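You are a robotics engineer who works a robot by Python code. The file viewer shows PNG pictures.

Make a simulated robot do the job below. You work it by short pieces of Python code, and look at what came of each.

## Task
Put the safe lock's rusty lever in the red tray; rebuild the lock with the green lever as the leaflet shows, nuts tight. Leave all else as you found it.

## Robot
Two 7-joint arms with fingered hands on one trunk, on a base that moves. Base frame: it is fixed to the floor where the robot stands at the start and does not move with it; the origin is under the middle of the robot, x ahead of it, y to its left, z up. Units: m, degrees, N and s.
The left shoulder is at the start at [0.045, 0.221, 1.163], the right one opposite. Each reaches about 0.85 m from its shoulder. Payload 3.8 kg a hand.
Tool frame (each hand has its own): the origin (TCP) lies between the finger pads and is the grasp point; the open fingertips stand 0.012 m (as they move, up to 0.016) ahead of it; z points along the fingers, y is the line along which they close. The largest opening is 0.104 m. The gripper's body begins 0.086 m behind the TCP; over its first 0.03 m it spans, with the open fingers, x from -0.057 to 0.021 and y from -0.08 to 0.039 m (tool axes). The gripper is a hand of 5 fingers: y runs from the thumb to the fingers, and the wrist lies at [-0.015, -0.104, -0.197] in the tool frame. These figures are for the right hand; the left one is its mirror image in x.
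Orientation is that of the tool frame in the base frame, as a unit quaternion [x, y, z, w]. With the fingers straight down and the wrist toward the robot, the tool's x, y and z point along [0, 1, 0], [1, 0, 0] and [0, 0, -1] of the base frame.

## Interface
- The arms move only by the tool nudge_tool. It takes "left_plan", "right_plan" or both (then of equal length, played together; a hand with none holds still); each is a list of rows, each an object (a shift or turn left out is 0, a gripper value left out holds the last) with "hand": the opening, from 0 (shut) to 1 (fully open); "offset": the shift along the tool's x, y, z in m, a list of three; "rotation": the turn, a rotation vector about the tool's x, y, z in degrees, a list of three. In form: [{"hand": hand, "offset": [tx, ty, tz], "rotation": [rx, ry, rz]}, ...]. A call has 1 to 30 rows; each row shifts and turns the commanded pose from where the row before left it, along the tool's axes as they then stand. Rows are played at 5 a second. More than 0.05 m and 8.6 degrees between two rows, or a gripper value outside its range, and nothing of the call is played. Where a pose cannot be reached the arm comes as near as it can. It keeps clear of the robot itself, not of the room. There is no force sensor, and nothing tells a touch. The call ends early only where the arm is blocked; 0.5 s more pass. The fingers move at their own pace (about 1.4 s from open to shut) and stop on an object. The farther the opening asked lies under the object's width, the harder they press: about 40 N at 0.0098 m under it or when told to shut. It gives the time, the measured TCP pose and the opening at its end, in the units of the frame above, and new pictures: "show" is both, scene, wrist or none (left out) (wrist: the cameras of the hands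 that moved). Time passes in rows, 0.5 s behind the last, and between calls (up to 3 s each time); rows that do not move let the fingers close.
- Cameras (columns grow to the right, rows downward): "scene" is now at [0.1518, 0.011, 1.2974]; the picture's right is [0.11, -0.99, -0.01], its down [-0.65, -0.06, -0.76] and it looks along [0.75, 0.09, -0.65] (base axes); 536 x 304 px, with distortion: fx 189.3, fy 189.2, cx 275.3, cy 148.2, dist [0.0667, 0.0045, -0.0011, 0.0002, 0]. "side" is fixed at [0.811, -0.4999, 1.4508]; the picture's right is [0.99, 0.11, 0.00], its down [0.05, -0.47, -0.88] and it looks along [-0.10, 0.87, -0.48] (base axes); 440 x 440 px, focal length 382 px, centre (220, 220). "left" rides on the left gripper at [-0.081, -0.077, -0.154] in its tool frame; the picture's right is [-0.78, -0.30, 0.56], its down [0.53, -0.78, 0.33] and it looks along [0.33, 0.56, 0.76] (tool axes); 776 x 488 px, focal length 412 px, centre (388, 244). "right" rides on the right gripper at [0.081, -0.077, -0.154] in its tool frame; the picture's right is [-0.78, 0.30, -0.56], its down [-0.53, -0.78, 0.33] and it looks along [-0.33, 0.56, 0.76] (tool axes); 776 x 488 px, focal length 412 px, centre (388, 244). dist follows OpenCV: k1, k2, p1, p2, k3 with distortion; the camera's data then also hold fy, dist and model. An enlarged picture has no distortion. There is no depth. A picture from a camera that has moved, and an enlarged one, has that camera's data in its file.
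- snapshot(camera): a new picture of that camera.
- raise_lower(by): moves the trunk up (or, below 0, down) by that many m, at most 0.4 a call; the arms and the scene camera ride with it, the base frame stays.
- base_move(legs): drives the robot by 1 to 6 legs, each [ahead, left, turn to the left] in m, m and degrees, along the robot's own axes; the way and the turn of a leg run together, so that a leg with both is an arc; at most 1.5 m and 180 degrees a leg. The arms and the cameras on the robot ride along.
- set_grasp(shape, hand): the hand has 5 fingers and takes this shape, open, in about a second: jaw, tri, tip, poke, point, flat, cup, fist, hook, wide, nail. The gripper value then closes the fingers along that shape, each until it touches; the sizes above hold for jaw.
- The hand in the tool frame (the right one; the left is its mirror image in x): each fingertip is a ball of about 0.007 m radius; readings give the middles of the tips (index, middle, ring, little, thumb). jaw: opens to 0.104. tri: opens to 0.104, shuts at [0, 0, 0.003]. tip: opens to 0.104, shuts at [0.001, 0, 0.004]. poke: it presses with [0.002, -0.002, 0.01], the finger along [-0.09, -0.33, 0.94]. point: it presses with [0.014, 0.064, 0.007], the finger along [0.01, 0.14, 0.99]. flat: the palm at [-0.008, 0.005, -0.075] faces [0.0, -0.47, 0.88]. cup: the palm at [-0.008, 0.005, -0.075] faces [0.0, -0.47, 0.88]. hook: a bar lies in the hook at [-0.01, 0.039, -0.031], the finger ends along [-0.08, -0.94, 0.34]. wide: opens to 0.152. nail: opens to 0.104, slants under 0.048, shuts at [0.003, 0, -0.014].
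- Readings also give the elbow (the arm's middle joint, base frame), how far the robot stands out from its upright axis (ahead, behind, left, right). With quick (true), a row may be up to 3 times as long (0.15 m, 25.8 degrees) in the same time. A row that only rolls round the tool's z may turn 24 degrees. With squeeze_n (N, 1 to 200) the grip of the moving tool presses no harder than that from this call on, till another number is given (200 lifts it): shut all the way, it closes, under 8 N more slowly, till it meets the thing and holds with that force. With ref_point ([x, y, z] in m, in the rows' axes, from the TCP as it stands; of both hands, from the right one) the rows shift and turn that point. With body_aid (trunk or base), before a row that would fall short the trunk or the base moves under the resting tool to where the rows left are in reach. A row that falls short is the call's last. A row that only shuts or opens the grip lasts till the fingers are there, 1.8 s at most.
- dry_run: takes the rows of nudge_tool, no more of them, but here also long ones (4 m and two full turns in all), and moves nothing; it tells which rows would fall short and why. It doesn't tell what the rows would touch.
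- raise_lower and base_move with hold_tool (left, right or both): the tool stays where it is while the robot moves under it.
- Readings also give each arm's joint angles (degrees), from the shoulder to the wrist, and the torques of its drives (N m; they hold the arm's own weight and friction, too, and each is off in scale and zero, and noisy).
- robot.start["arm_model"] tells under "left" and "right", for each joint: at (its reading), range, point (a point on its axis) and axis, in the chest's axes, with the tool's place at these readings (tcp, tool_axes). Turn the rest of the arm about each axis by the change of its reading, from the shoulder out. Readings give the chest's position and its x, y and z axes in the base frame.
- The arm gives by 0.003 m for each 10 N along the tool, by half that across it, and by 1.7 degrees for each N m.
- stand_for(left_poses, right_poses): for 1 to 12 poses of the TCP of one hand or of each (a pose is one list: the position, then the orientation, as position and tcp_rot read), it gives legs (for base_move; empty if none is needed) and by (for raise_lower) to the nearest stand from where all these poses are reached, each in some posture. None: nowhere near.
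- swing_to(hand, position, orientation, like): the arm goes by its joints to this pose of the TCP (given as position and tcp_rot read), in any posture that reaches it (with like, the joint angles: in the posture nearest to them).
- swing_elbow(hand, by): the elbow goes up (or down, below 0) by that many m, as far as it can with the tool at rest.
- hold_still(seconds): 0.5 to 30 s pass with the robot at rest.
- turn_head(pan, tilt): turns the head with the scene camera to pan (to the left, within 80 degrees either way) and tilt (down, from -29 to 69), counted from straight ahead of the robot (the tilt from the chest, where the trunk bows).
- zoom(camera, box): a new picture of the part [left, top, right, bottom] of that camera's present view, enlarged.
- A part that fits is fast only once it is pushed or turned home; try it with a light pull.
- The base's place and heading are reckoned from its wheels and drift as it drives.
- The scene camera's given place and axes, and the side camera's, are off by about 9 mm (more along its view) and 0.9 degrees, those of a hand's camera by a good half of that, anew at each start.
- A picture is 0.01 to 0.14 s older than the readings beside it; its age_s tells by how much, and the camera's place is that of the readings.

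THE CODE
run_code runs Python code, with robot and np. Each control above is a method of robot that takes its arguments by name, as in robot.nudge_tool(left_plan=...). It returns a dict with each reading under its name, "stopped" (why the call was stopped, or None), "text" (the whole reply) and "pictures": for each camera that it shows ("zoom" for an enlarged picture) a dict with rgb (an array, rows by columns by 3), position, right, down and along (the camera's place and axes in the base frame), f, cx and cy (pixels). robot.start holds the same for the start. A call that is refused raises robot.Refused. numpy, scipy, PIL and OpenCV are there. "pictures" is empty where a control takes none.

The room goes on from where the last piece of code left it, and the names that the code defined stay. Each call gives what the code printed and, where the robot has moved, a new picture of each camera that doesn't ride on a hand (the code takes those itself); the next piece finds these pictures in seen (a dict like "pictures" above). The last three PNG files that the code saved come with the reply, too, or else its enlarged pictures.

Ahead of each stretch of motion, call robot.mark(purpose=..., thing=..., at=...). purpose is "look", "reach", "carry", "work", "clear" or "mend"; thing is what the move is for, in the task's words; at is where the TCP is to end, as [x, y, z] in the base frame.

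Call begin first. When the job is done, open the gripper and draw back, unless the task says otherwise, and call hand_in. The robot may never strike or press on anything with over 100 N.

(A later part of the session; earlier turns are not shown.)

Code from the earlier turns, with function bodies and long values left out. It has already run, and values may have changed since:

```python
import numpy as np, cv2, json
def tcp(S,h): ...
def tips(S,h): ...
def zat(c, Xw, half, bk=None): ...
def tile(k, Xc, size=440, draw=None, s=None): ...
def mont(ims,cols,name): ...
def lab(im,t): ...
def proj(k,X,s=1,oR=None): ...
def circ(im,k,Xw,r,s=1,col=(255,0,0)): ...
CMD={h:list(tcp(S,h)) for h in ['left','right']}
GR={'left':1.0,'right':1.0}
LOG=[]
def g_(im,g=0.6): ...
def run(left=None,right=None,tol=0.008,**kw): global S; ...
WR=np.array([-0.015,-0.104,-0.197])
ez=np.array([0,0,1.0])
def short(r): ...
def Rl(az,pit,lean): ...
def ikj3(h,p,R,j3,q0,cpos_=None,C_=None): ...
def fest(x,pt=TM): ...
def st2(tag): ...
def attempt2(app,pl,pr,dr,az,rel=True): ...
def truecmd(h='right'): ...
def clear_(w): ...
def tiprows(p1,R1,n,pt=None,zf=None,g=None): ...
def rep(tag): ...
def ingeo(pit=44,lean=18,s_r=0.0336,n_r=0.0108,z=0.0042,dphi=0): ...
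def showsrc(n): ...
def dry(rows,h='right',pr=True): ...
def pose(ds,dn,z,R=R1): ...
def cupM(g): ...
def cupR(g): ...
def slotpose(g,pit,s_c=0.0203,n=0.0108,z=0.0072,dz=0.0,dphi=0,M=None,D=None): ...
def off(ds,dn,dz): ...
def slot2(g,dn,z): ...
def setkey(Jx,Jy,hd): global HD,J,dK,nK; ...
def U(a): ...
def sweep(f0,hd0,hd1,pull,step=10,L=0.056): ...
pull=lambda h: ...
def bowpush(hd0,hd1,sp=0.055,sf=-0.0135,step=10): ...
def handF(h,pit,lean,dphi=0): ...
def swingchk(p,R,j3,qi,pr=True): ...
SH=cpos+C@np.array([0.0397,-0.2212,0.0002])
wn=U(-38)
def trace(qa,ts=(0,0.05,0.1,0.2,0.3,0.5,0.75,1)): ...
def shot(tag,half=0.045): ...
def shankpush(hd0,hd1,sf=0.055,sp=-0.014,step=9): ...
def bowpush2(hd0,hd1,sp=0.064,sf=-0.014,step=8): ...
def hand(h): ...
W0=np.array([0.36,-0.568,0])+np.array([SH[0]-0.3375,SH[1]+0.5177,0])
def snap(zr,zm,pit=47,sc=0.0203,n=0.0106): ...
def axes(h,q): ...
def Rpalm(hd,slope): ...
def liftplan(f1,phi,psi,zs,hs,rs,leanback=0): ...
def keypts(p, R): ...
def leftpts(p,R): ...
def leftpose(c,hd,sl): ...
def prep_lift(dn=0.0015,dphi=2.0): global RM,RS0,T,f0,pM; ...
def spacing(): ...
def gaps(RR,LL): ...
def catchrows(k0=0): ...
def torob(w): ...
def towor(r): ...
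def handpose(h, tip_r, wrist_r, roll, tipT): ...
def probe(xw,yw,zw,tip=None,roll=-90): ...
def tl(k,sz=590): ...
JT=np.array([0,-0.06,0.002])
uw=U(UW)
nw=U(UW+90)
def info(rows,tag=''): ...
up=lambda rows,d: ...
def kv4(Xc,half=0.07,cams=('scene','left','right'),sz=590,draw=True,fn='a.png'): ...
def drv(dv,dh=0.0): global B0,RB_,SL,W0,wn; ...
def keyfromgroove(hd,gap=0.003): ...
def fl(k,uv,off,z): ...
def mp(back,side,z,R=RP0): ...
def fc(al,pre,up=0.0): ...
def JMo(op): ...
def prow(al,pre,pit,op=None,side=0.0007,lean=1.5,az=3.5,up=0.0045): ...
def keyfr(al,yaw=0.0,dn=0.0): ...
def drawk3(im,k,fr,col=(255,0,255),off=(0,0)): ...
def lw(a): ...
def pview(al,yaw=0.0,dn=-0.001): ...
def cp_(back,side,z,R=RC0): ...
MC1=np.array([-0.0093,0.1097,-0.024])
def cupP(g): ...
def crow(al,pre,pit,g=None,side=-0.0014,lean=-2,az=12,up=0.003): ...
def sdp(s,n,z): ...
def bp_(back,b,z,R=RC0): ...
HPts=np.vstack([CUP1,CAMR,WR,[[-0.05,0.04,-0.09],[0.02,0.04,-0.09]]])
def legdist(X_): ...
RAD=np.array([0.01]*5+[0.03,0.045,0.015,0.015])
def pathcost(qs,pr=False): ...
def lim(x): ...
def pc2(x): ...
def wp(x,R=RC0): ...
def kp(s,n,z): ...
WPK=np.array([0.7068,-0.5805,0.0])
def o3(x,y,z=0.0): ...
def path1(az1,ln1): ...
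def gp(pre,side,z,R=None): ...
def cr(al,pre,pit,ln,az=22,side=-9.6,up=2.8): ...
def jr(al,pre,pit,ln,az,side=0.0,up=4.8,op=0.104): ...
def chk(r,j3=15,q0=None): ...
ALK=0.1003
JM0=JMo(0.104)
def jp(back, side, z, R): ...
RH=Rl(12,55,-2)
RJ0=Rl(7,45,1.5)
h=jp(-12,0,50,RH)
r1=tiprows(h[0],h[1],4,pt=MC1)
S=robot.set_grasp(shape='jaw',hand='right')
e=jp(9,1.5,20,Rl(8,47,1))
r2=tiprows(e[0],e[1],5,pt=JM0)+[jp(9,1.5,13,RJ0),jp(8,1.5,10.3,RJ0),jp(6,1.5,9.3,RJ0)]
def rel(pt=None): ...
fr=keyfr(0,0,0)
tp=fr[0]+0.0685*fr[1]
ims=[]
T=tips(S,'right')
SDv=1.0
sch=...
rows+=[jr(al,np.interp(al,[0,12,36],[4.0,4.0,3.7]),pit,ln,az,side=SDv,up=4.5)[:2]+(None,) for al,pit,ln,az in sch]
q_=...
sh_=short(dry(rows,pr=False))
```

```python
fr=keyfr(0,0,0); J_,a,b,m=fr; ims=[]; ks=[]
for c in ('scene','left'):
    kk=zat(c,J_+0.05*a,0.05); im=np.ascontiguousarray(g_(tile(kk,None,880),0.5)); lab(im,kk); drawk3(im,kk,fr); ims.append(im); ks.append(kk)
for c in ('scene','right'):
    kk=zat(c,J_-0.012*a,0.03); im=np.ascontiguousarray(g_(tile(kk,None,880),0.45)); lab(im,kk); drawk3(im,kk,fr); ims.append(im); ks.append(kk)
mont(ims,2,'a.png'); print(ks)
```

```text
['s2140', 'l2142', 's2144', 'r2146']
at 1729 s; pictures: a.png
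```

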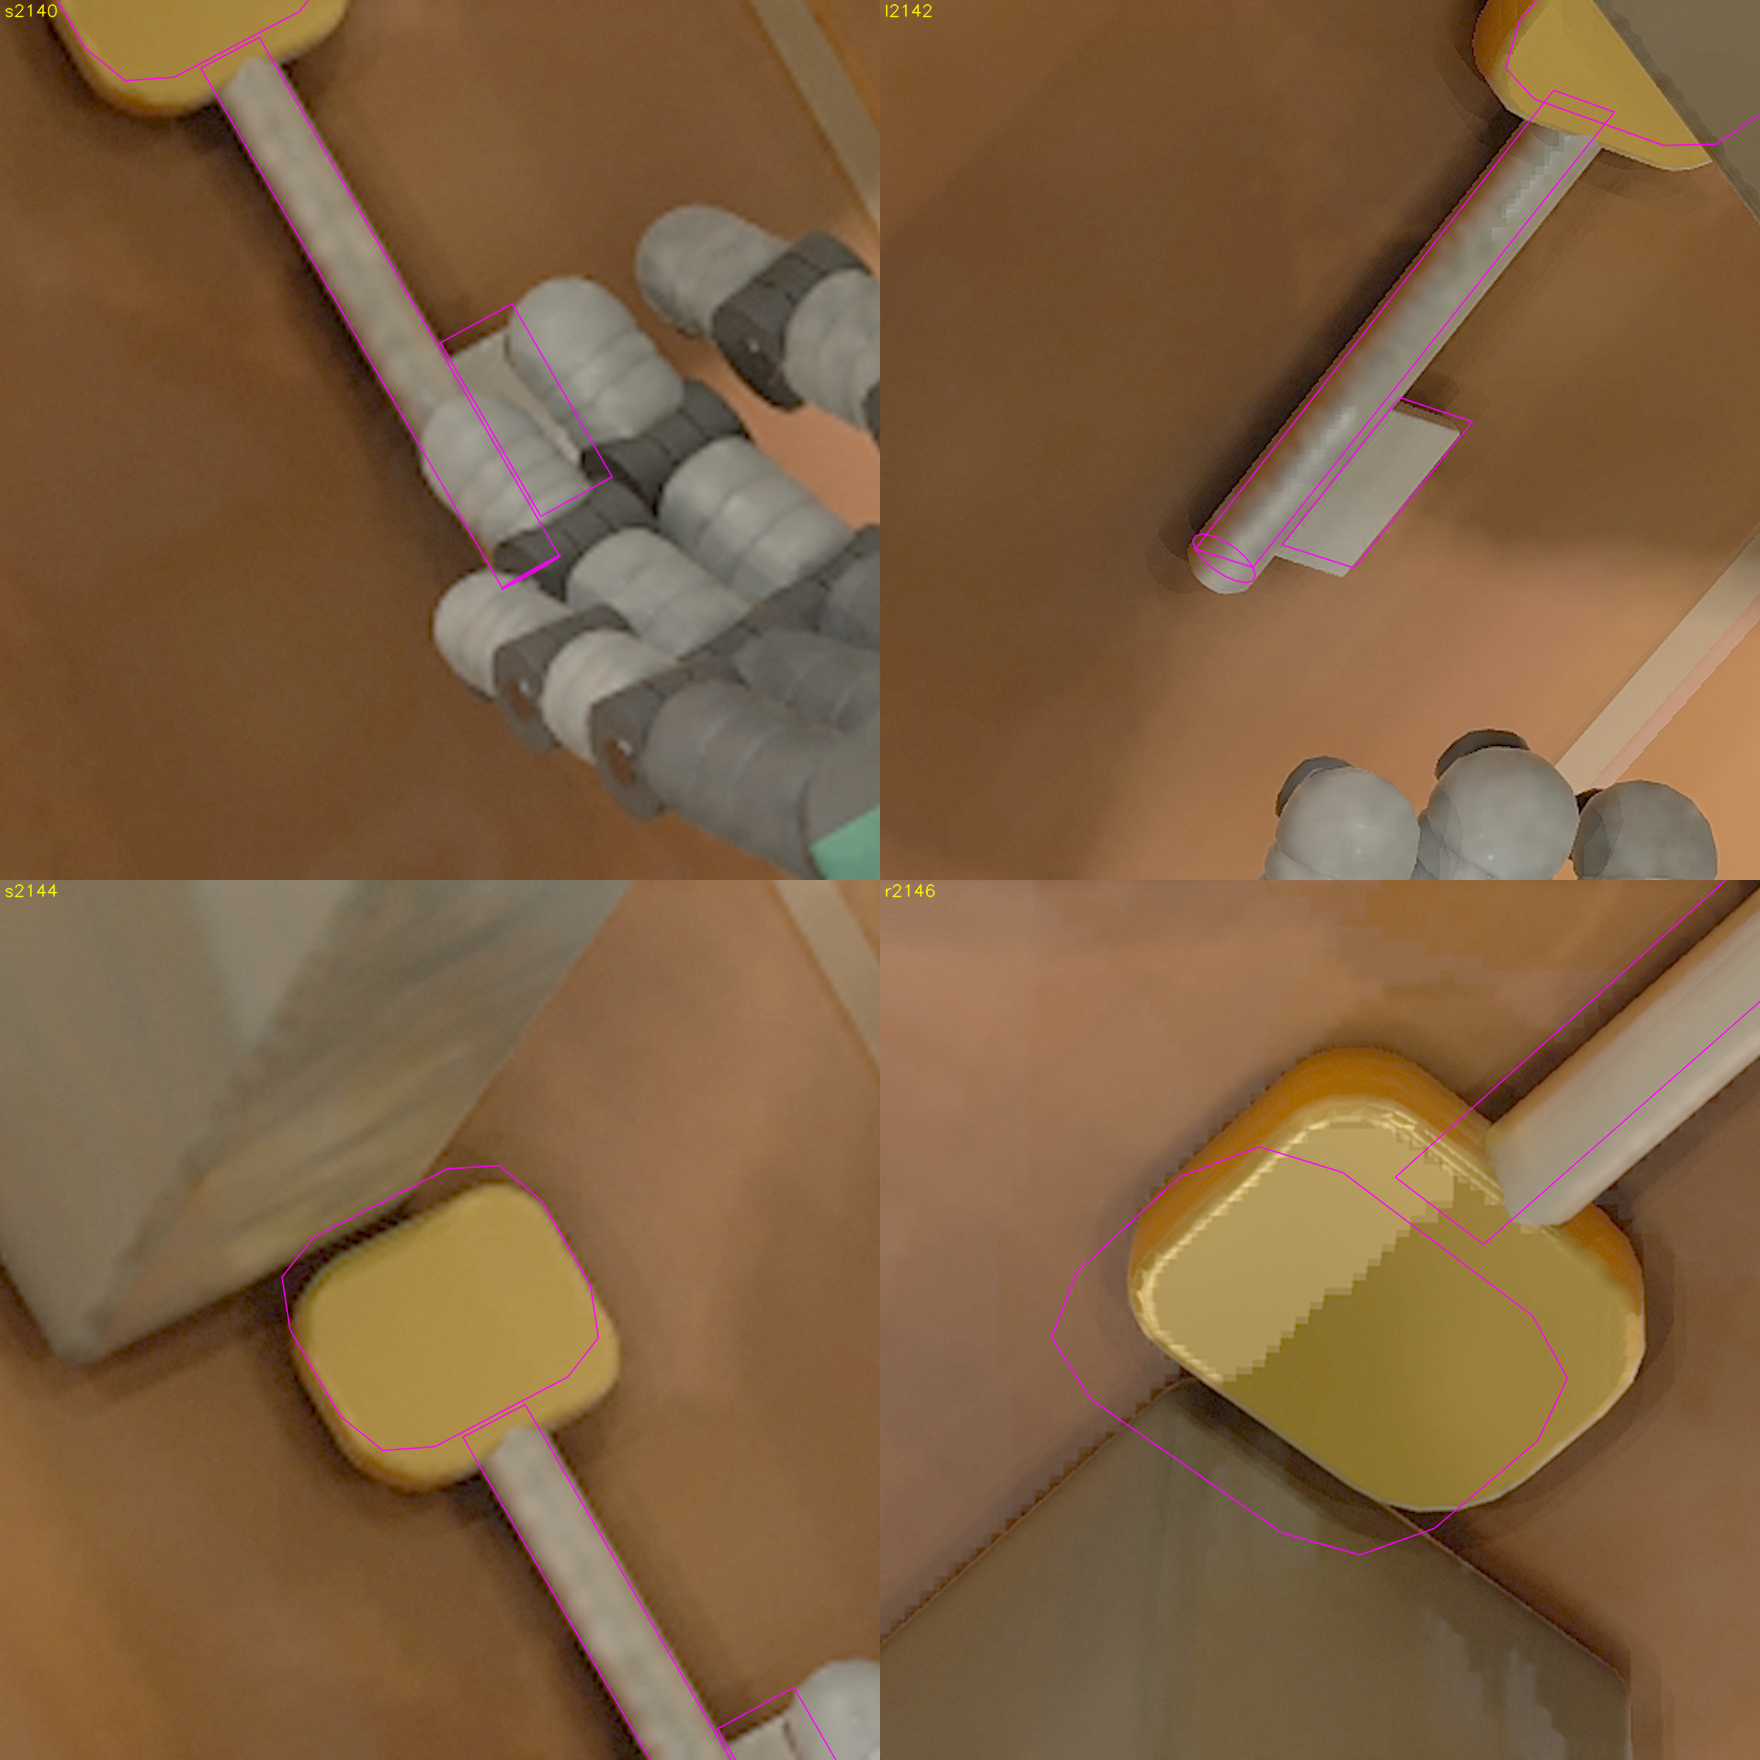

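```python
PALM=np.array([[x,y,z] for x in (-0.052,-0.03,-0.01,0.01,0.025) for y,z in ((0.03,-0.062),(0.005,-0.075),(-0.025,-0.091),(-0.05,-0.104))]+[[x,-0.075,-0.125] for x in (-0.04,-0.015,0.01)])
def cr(al,pre,pit,ln,az,side=0.0,up=2.7): return crow(al,pre/1000,pit,None,side=side/1000,lean=ln,az=az,up=up/1000)
def chk2(r,j3,q0):
    w=r[0]+r[1]@WR; qq,e=ikj3('right',r[0],r[1],j3,q0); X_=HPts@r[1].T+r[0]
    print(qq.round(),'sw %.4f'%np.linalg.norm(w-SH),'wheel',int((w[:2]-W0[:2])@wn[:2]*1000),'leg',np.round((legdist(X_)-RAD+np.array([3]*5+[0]*4)/1000)*1000),'palm %.0f'%(legdist(PALM@r[1].T+r[0]).min()*1000)); return qq
q_=np.array([22,10,5,35,60,-20,110.])
for al,pre,pit,ln in ((0,8,53,-4),(15,7.5,53,-5),(30,6,53,-6),(45,4.8,53,-7.5),(60,4,54,-9),(70,3.5,57,-10),(76,4,60,-10),(81,9,63,-10)):
    print(al,end=' '); q_=chk2(cr(al,pre,pit,ln,24),5,q_)
```

```text
0 [ 24.  12.   5.  31.  65. -23. 102.] sw 0.6136 wheel 116 leg [75. 86. 94. 98. 53. 73. 52. 99. 81.] palm 53
15 [ 16.  13.   5.  47.  54. -29. 117.] sw 0.5928 wheel 122 leg [72. 83. 92. 95. 52. 75. 49. 96. 78.] palm 50
30 [ 12.  14.   5.  57.  49. -33. 125.] sw 0.5747 wheel 132 leg [65. 76. 84. 87. 48. 75. 41. 88. 71.] palm 43
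45 [ 10.  16.   5.  62.  48. -38. 129.] sw 0.5627 wheel 149 leg [52. 62. 70. 73. 44. 76. 27. 73. 59.] palm 31
60 [ 11.  17.   5.  64.  50. -41. 130.] sw 0.5570 wheel 167 leg [35. 43. 51. 54. 45. 81. 16. 55. 46.] palm 16
70 [ 11.  19.   5.  65.  56. -40. 127.] sw 0.5562 wheel 176 leg [24. 28. 36. 41. 47. 88. 19. 44. 41.] palm 12
76 [ 10.  19.   5.  65.  61. -38. 123.] sw 0.5566 wheel 176 leg [19. 18. 27. 33. 48. 92. 25. 39. 39.] palm 11
81 [ 11.  19.   5.  62.  67. -36. 117.] sw 0.5626 wheel 176 leg [17.  9. 18. 25. 50. 96. 32. 34. 38.] palm 12
at 1729 s; pictures: none, as the robot has not moved
```

```python
RC0=Rl(24,53,-4)
def cp(back,side,z,R=None):
    R=RC0 if R is None else R; x=WPK-uw*(ALK+back/1000)+nw*side/1000; x[2]=z/1000; return (x-R@MC1,R,None)
robot.mark(purpose='mend',thing='key',at=[float(a) for a in cp(0,0,6.8)[0]])
S=robot.set_grasp(shape='cup',hand='right'); GR['right']=1.0; print(S['stopped'],S['right_fingertips'])
CMD['right']=list(truecmd()); print(np.round(CMD['right'][0]+CMD['right'][1]@MC1,4))
e=cp(13,0.5,14); rows=tiprows(e[0],e[1],4,pt=MC1)+[cp(10,0.3,9.5),cp(7.5,0.1,7.6),cp(6,0,7.1)]
sh_=short(dry(rows,pr=False)); assert sh_=='OK',sh_
run(right=rows); st2('line'); rel(MC1)
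fr=keyfr(0,0,0); fr=(fr[0]-0.0025*uw,)+fr[1:]; tp=fr[0]+0.0685*fr[1]; ims=[]; T=tips(S,'right')
for c in ('scene','left','right'):
    kk=zat(c,tp+0.002*uw,0.025); im=np.ascontiguousarray(g_(tile(kk,None,880),0.5)); lab(im,kk); drawk3(im,kk,fr)
    for i in (0,1,2): circ(im,kk,T[i],0.0065,1,(0,255,255))
    ims.append(im)
mont(ims,2,'a.png')
```

```text
None [[0.0194, 0.0982, -0.0253], [-0.0097, 0.1078, -0.0213], [-0.037, 0.0972, -0.025], [-0.0604, 0.0738, -0.0357], [0.0561, 0.0351, -0.0316]]
[ 0.5822 -0.5905  0.0293]
right t=1732.2 cmd=[ 0.6844 -0.5655  0.0794] err_mm=[ 0.7 -1.7 -0.1] err_deg=[-0.12  0.03 -0.  ] w=0.0598 q=[20.4, 13.8, -1.2, 34.5, 69.2, -21.5, 104.5] tq=[1.06, 4.72, 3.14, 1.85, -0.01, 0.19, 0.03] stopped=None
line tool mid [-0.0099, 0.1095, -0.0238] ring [-0.0381, 0.0984, -0.0258] sp 30.4 | mid (80.2, 1.3, 7.1) ring (85.0, -26.2, 19.1) | lean -3.9 pitch 52.9
tip: back 105.7 side -1.3 z 7.1 err(u,n,z) [ 0.6 -1.3  0. ] F [-0.3  0.3  5.2]
at 1732 s; pictures: scene, side, a.png
```

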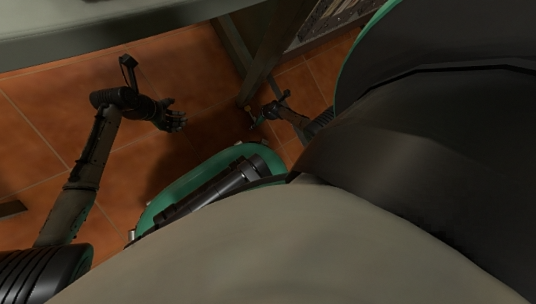

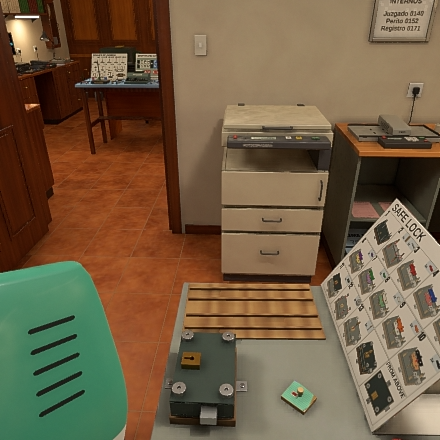

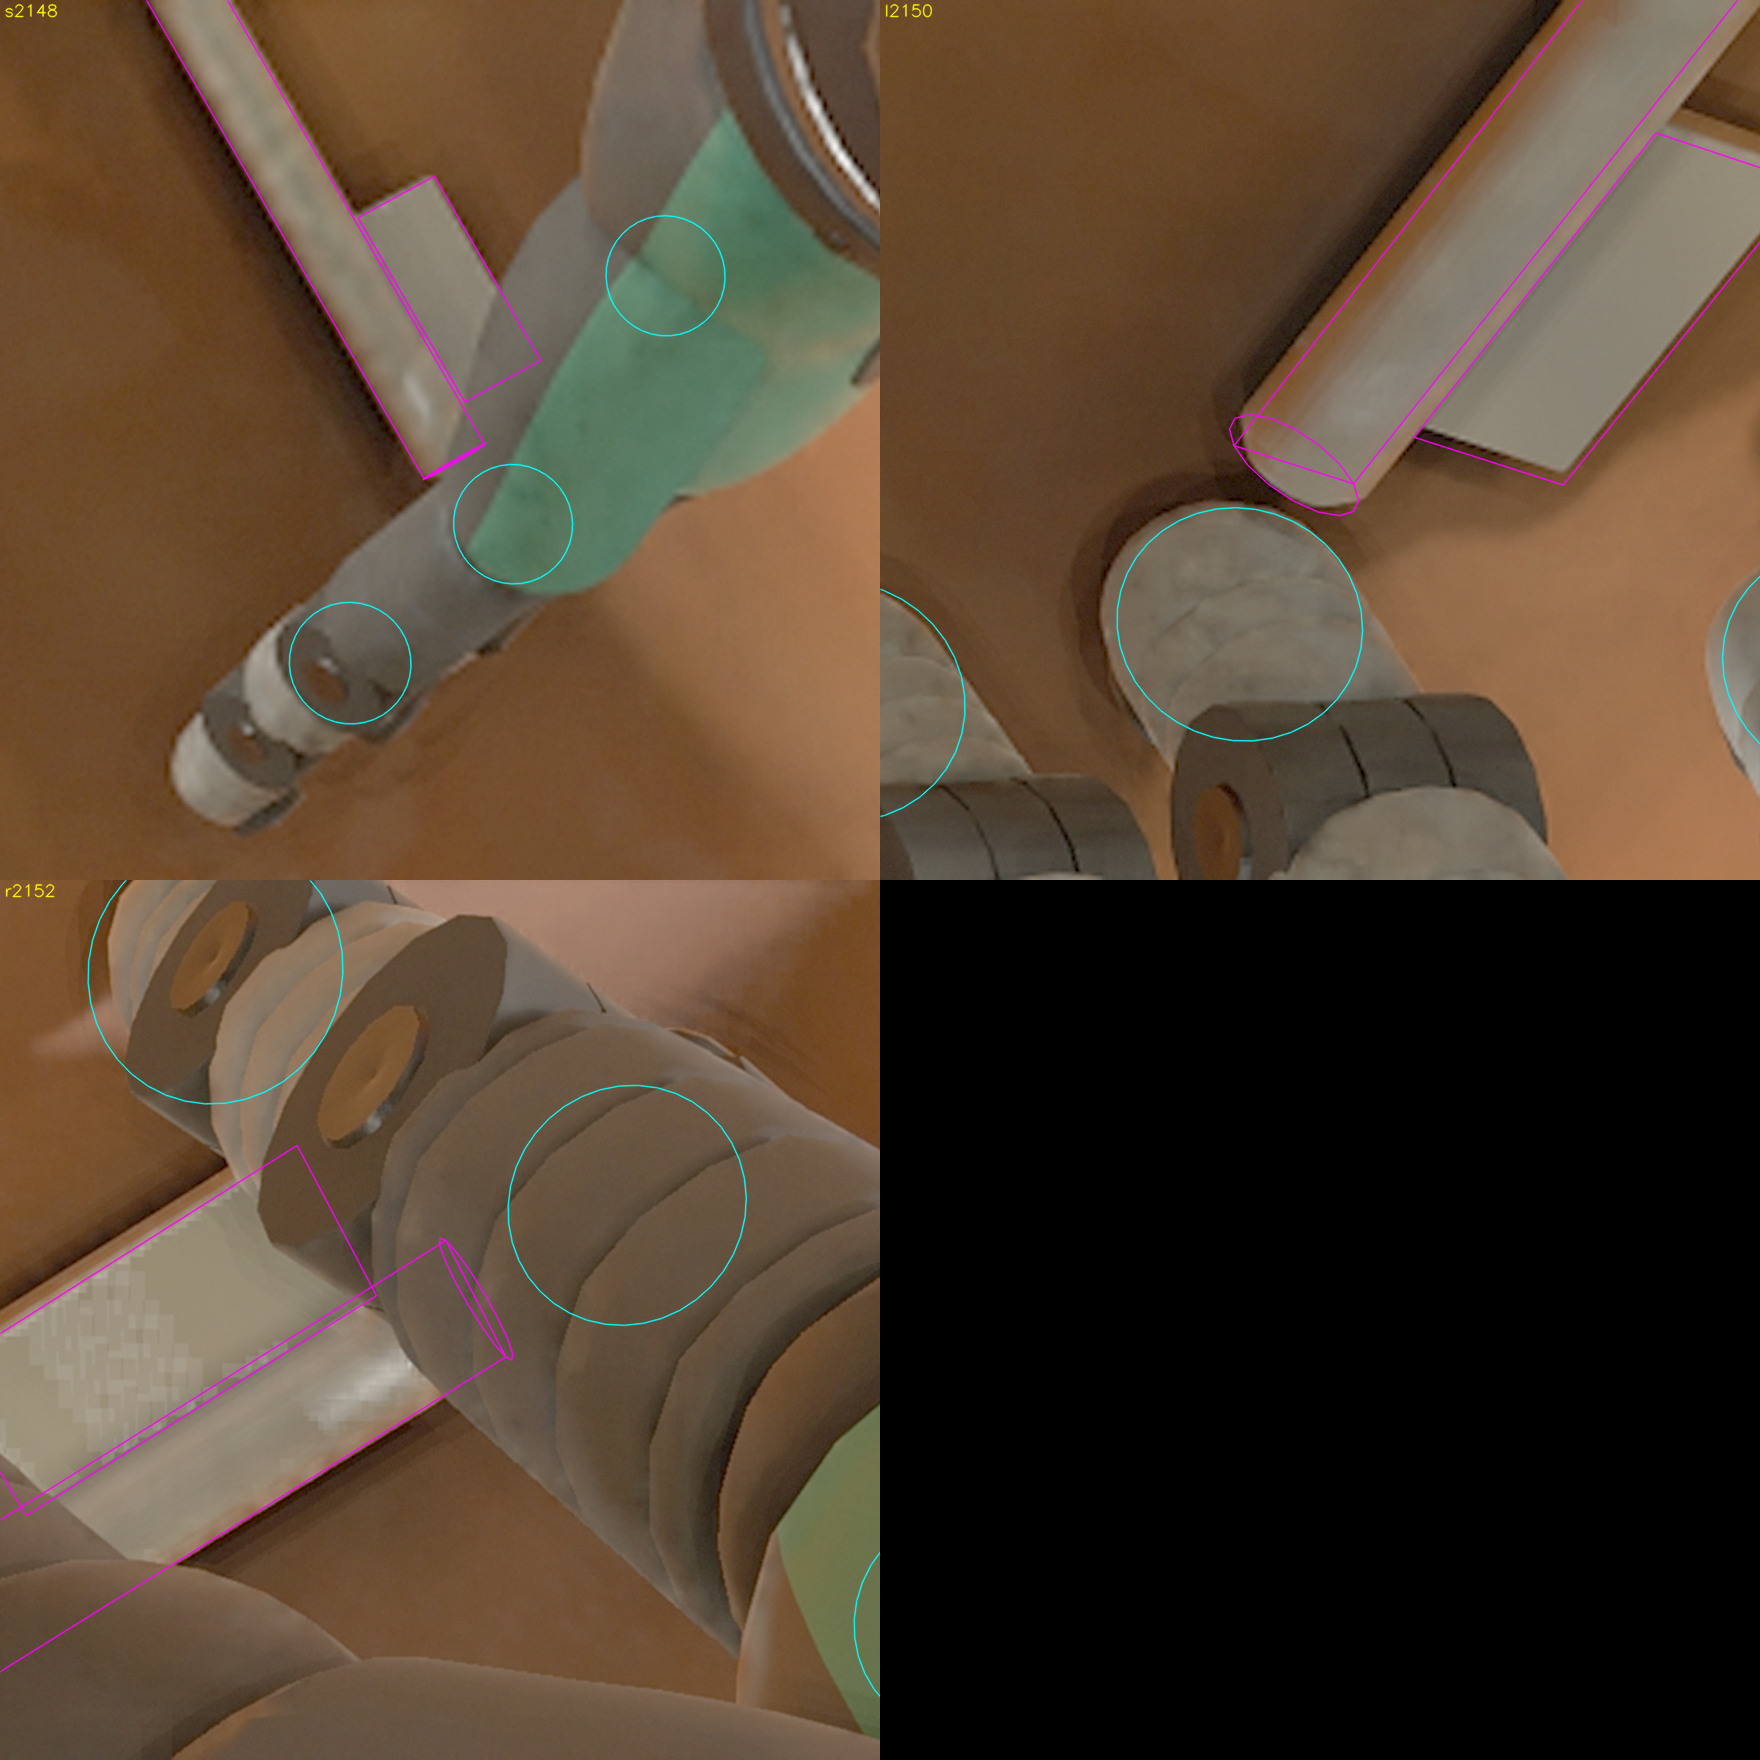

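```python
SDv=1.1
rows=[cp(4.6,1.3,7.1),cp(2.5,1.3,7.0),cp(0,SDv,6.9),cp(-3,SDv,6.8),cp(-6,SDv,6.7),cp(-8,SDv,6.7)]
sh_=short(dry(rows,pr=False)); assert sh_=='OK',sh_
run(right=rows); st2('pre'); rel(MC1)
sd_=(tips(S,'right')[1]-WPK)@nw*1000; assert abs(sd_)<2.2,sd_
SCH=np.array([(0,8,53,-4),(15,7.6,53.5,-5),(30,6.3,53.5,-6),(45,5.0,53.5,-7.5),(60,4.2,54,-9),(70,3.8,57,-10),(76,4,60,-10),(81,9,63,-10)])
def cs(al,dpre=0.0,side=None,up=2.7):
    pre,pit,ln=[np.interp(al,SCH[:,0],SCH[:,j]) for j in (1,2,3)]; return cr(al,pre+dpre,pit,ln,24,side=SDv if side is None else side,up=up)
rows=[cs(a) for a in (0.6,2,4.2,7,10.5,14,17.5,21,24.5,27.5,29.4,30)]
sh_=short(dry(rows,pr=False)); assert sh_=='OK',sh_
robot.mark(purpose='mend',thing='key',at=[float(a) for a in rows[-1][0]])
run(right=rows,tol=0.012); st2('p30'); rel(MC1); pview(31.5,0,0)
```

```text
right t=1733.8 cmd=[ 0.6983 -0.5635  0.079 ] err_mm=[-1.9 -2.4 -0.1] err_deg=[-0.11  0.64 -0.28] w=0.0598 q=[22.8, 14.0, -1.8, 32.5, 67.4, -22.2, 106.7] tq=[3.48, 5.78, 2.92, 5.15, 0.23, 0.97, 0.01] stopped=None
pre tool mid [-0.0106, 0.1121, -0.0279] ring [-0.0381, 0.0984, -0.0258] sp 30.8 | mid (74.4, 1.2, 8.1) ring (74.2, -27.3, 19.6) | lean -4.2 pitch 52.4
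tip: back 99.9 side -1.2 z 8.1 err(u,n,z) [-7.6 -2.3  1.4] F [-4.   0.4  2.6]
right t=1736.7 cmd=[ 0.709  -0.5655  0.1253] err_mm=[-3.7 -1.5 -1.4] err_deg=[-0.13  1.48 -0.08] w=0.0594 q=[11.2, 19.5, -4.0, 57.2, 53.0, -30.6, 132.1] tq=[4.02, 6.34, 4.19, 6.71, 0.42, 2.13, -0.06] stopped=None
p30 tool mid [-0.0101, 0.1087, -0.0238] ring [-0.0381, 0.0984, -0.0258] sp 29.9 | mid (61.7, -0.9, 54.4) ring (66.5, -27.6, 66.8) | lean -6.5 pitch 52.1
tip: back 87.2 side 0.9 z 54.4 err(u,n,z) [-5.1 -0.2  1.6] F [-7.  -0.4  6.8]
tips [[0.0197, 0.098, -0.0265], [-0.0101, 0.1087, -0.0238], [-0.0381, 0.0984, -0.0258], [-0.0639, 0.0762, -0.0377], [0.0543, 0.0401, -0.0337]] 
middle rel. end: axial 5.2 bit-side -0.9 up -1.0 F [-7.  -0.4  6.8] ['s2154', 'l2156', 'r2158']
at 1737 s; pictures: scene, side, a.png
```

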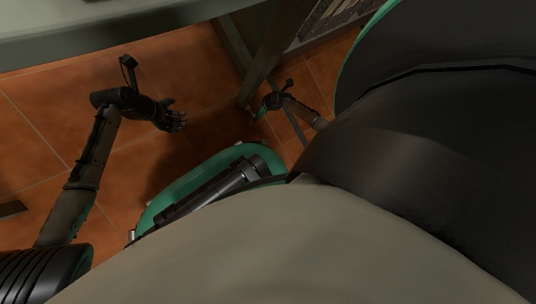

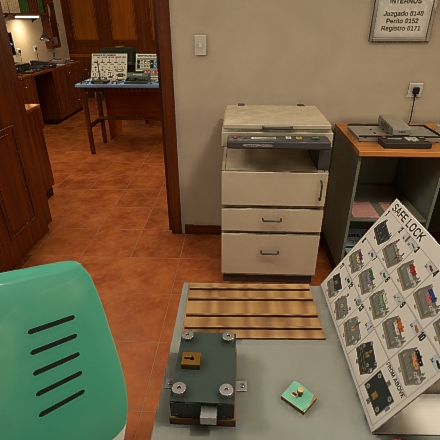

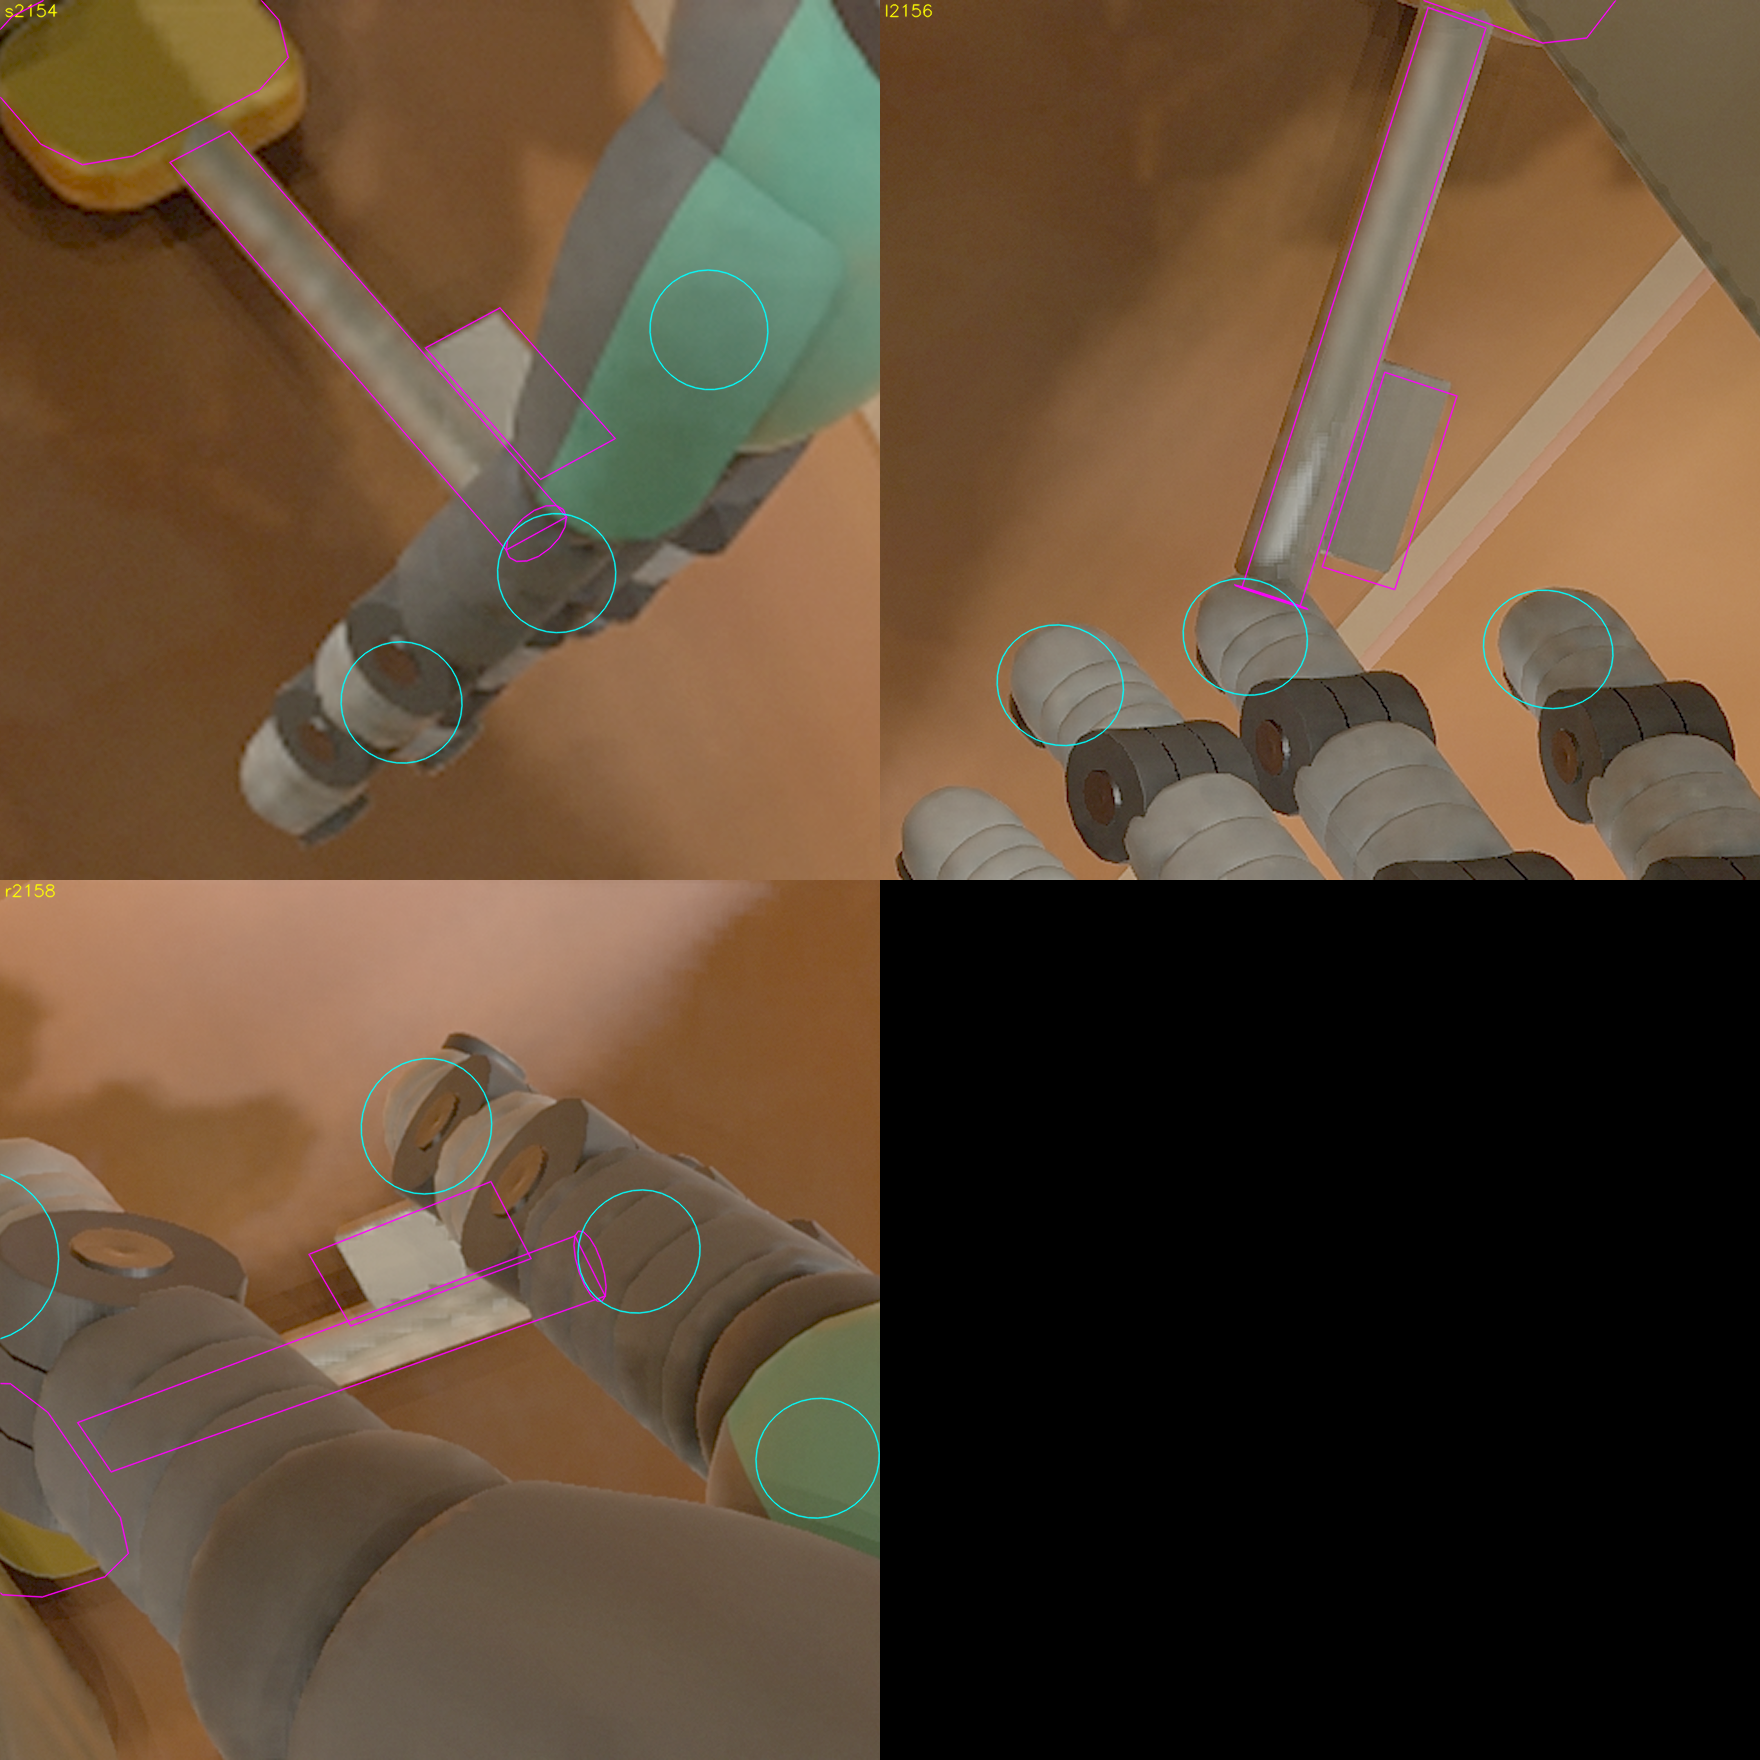

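```python
rows=[cs(a) for a in (30.8,32.8,35.8,39.3,42.8,46.3,49.6,52.4,54.3,55)]
sh_=short(dry(rows,pr=False)); assert sh_=='OK',sh_
robot.mark(purpose='mend',thing='key',at=[float(a) for a in rows[-1][0]])
run(right=rows,tol=0.012); st2('p55'); rel(MC1); pview(58,0,0)
```

```text
right t=1739.1 cmd=[ 0.7359 -0.5671  0.1546] err_mm=[-1.4 -2.1 -0.3] err_deg=[-0.42  1.1   0.09] w=0.0591 q=[10.2, 21.9, -2.6, 64.6, 52.3, -37.2, 136.4] tq=[2.51, 7.21, 3.87, 5.97, 0.06, 1.23, 0.01] stopped=None
p55 tool mid [-0.0107, 0.1096, -0.025] ring [-0.0378, 0.1003, -0.0254] sp 28.7 | mid (34.5, 0.6, 84.7) ring (38.5, -25.3, 96.3) | lean -8.6 pitch 52.6
tip: back 60.0 side -0.6 z 84.7 err(u,n,z) [-4.  -1.7  2.4] F [-3.4  0.6  2.7]
tips [[0.0197, 0.098, -0.0265], [-0.0107, 0.1096, -0.025], [-0.0378, 0.1003, -0.0254], [-0.0639, 0.0762, -0.0377], [0.0543, 0.0401, -0.0337]] 
middle rel. end: axial 6.1 bit-side 0.6 up -4.3 F [-3.4  0.6  2.7] ['s2160', 'l2162', 'r2164']
at 1739 s; pictures: scene, side, a.png
```

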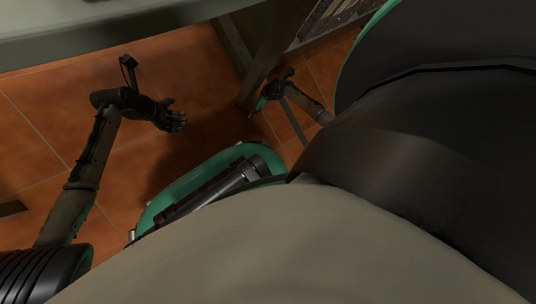

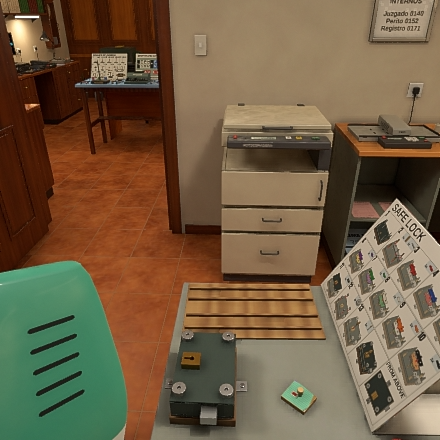

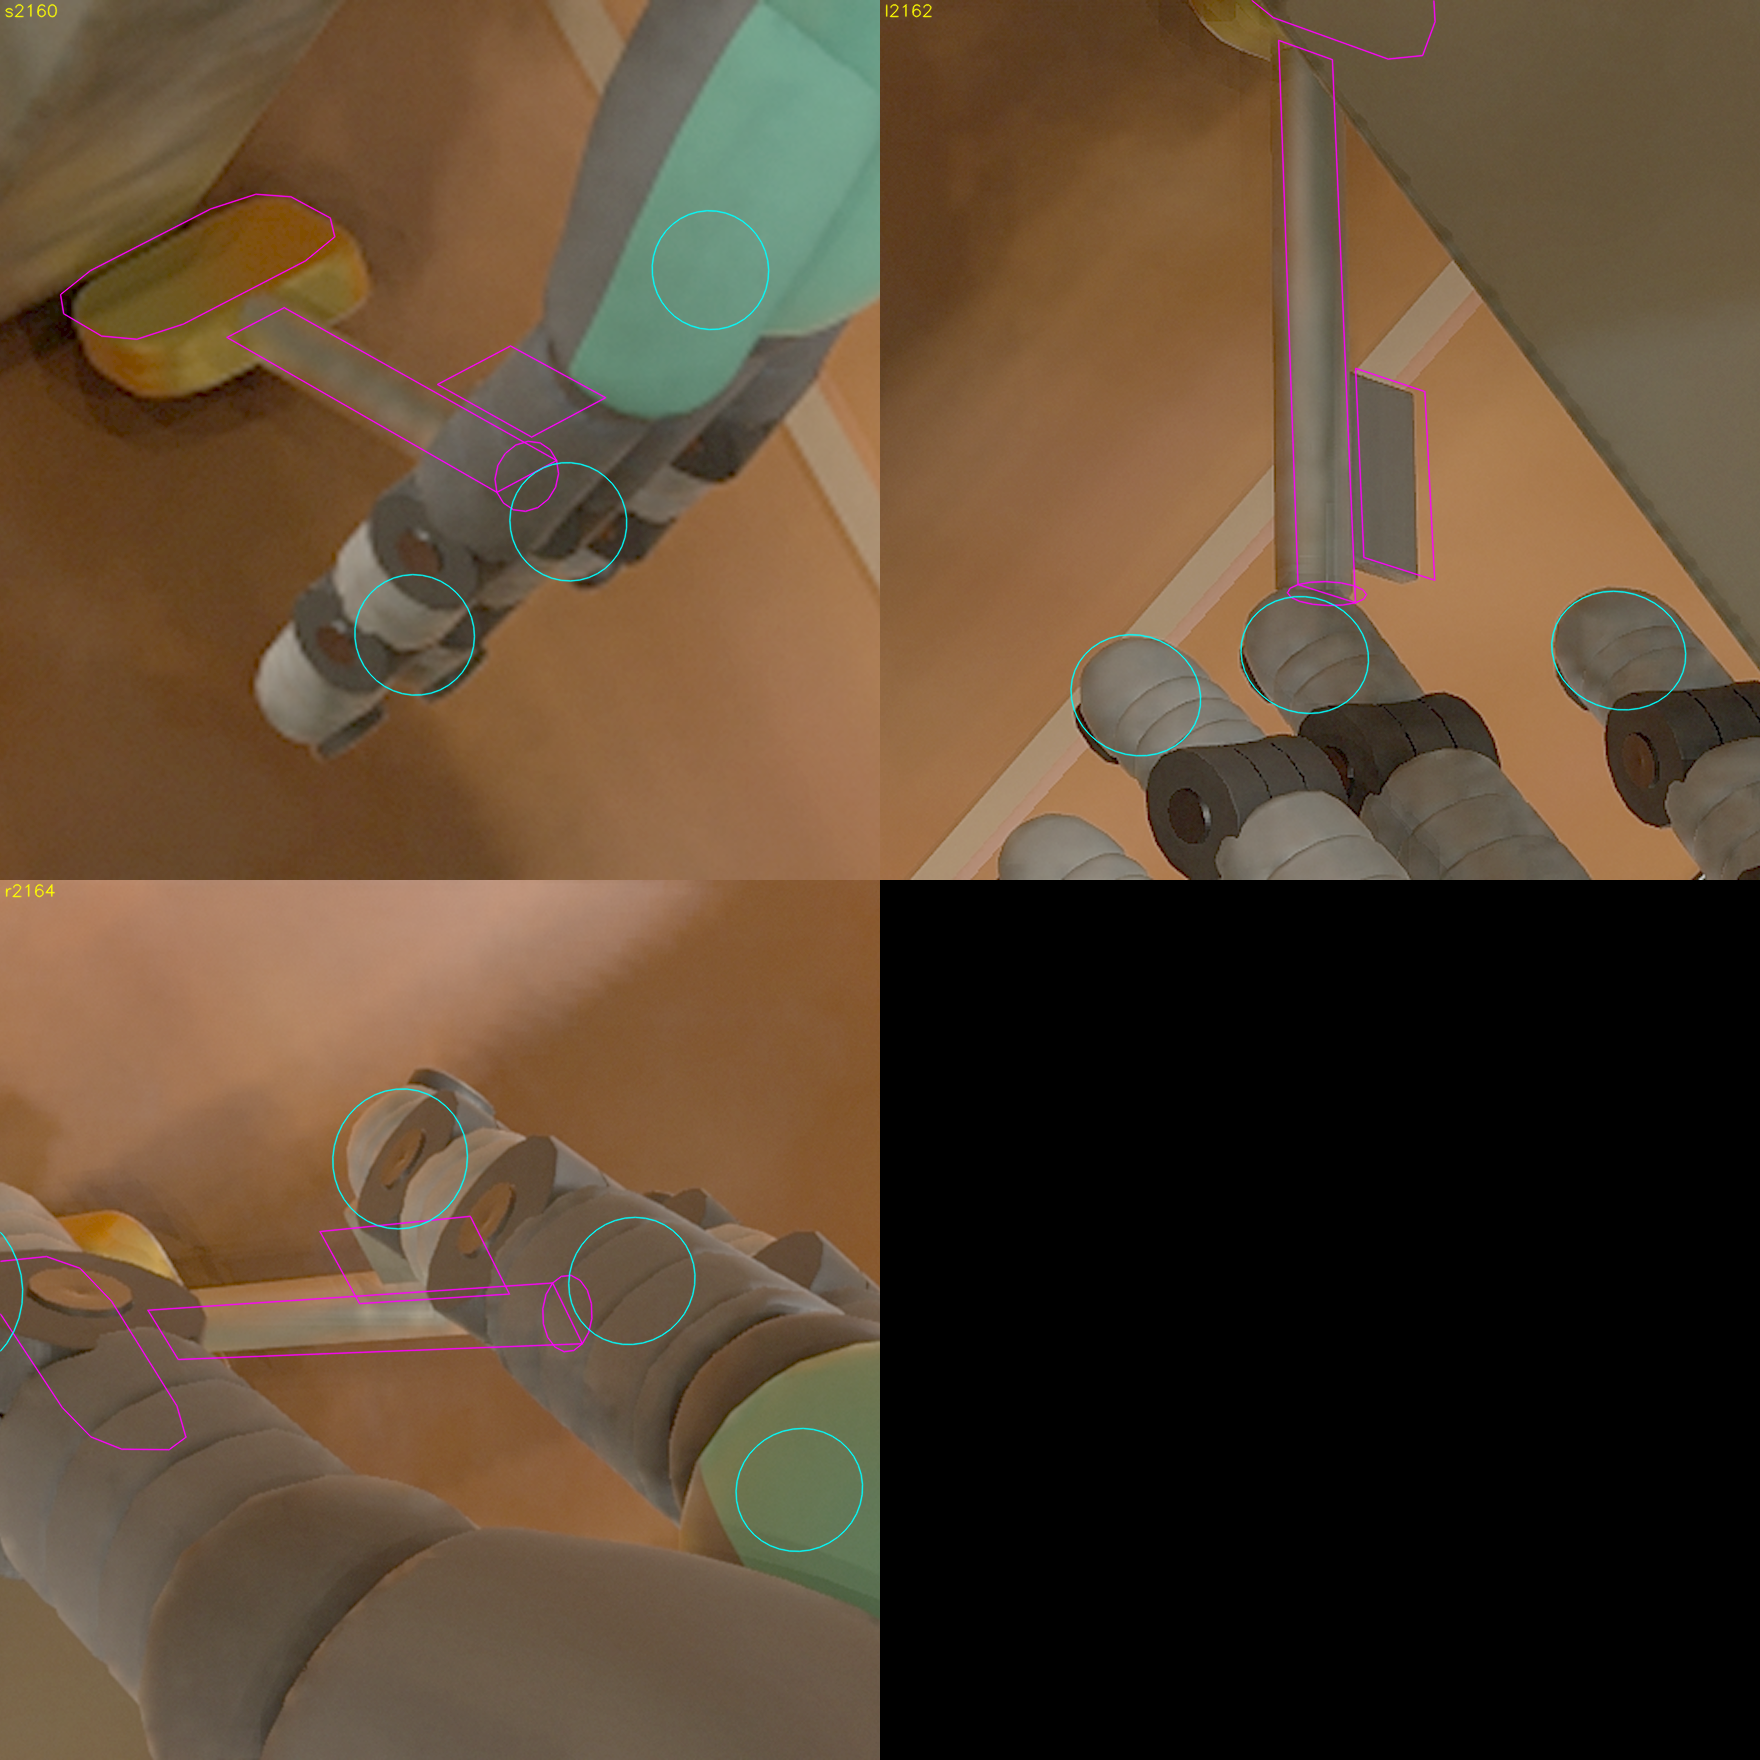

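```python
q_=np.array(S['right_joint angles'],float)
for az,ln in ((24,-10),(32,-10),(40,-10),(32,-12),(40,-12)):
    for al,pit in ((70,54),(78,55),(84,56),(84,59)):
        print(az,ln,al,pit,end=' '); chk2(cr(al,3.5,pit,ln,az,side=1),-3,q_)
k=zat('left',np.array([0.69,-0.58,0.17]),0.13); im=np.ascontiguousarray(g_(tile(k,None,880),0.5)); lab(im,k)
p,R=tcp(S,'right')
for X_ in PALM@R.T+p:
    u=proj(k,X_); cv2.circle(im,(int(u[0]),int(u[1])),3,(255,0,255),-1)
k2=zat('scene',np.array([0.69,-0.6,0.2]),0.13); im2=np.ascontiguousarray(g_(tile(k2,None,880),0.5)); lab(im2,k2)
for X_ in PALM@R.T+p:
    u=proj(k2,X_); cv2.circle(im2,(int(u[0]),int(u[1])),3,(255,0,255),-1)
mont([im,im2],2,'a.png')
```

```text
24 -10 70 54 [ 13.  23.  -3.  64.  55. -39. 136.] sw 0.5576 wheel 182 leg [23. 28. 36. 39. 45. 83.  6. 39. 36.] palm 3
24 -10 78 55 [ 14.  23.  -3.  64.  56. -39. 135.] sw 0.5585 wheel 189 leg [16. 15. 23. 27. 45. 84.  2. 28. 31.] palm 0
24 -10 84 56 [ 15.  23.  -3.  63.  57. -39. 134.] sw 0.5603 wheel 195 leg [15.  5. 13. 18. 46. 86.  1. 19. 29.] palm 0
24 -10 84 59 [ 13.  24.  -3.  64.  63. -36. 130.] sw 0.5587 wheel 188 leg [15.  5. 13. 20. 47. 90. 12. 24. 31.] palm 0
32 -10 70 54 [ 14.  23.  -3.  63.  56. -42. 128.] sw 0.5594 wheel 186 leg [19. 28. 39. 45. 36. 75.  2. 41. 32.] palm 4
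32 -10 78 55 [ 15.  23.  -3.  63.  57. -42. 127.] sw 0.5606 wheel 194 leg [13. 15. 26. 33. 37. 77. -1. 30. 28.] palm 0
32 -10 84 56 [ 16.  23.  -3.  62.  58. -42. 126.] sw 0.5627 wheel 200 leg [13.  5. 17. 24. 38. 79. -1. 22. 27.] palm 0
32 -10 84 59 [ 14.  24.  -3.  62.  64. -40. 121.] sw 0.5618 wheel 195 leg [13.  5. 17. 25. 40. 84. 10. 26. 30.] palm 0
40 -10 70 54 [ 15.  23.  -3.  63.  55. -45. 120.] sw 0.5610 wheel 190 leg [15. 28. 43. 51. 27. 65. -3. 43. 27.] palm 0
40 -10 78 55 [ 16.  23.  -3.  62.  57. -46. 119.] sw 0.5625 wheel 198 leg [10. 15. 30. 39. 28. 68. -4. 32. 25.] palm 0
40 -10 84 56 [ 17.  23.  -3.  61.  58. -46. 118.] sw 0.5650 wheel 205 leg [10.  5. 20. 29. 31. 72. -2. 23. 25.] palm 0
40 -10 84 59 [ 16.  24.  -3.  61.  64. -43. 114.] sw 0.5648 wheel 202 leg [10.  5. 20. 30. 33. 77.  8. 27. 28.] palm 0
32 -12 70 54 [ 15.  23.  -3.  61.  59. -44. 125.] sw 0.5647 wheel 195 leg [19. 28. 39. 44. 38. 81.  7. 40. 33.] palm 1
32 -12 78 55 [ 17.  24.  -3.  61.  60. -44. 125.] sw 0.5660 wheel 203 leg [13. 15. 26. 32. 38. 83.  6. 28. 30.] palm 0
32 -12 84 56 [ 18.  24.  -3.  60.  61. -44. 123.] sw 0.5681 wheel 209 leg [13.  5. 16. 23. 40. 85.  7. 20. 29.] palm 0
32 -12 84 59 [ 16.  25.  -3.  60.  67. -42. 119.] sw 0.5672 wheel 204 leg [13.  5. 17. 24. 41. 91. 16. 24. 32.] palm 0
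40 -12 70 54 [ 17.  23.  -3.  60.  58. -47. 118.] sw 0.5664 wheel 199 leg [15. 28. 42. 50. 28. 71.  2. 41. 29.] palm 1
40 -12 78 55 [ 18.  23.  -3.  60.  59. -47. 117.] sw 0.5681 wheel 208 leg [10. 15. 29. 37. 30. 75.  3. 30. 27.] palm 0
40 -12 84 56 [ 19.  23.  -3.  58.  60. -47. 116.] sw 0.5706 wheel 214 leg [10.  5. 20. 28. 33. 78.  5. 21. 28.] palm 0
40 -12 84 59 [ 18.  24.  -3.  59.  66. -46. 112.] sw 0.5704 wheel 211 leg [11.  5. 20. 29. 34. 83. 14. 25. 30.] palm 0
at 1739 s; pictures: a.png
```

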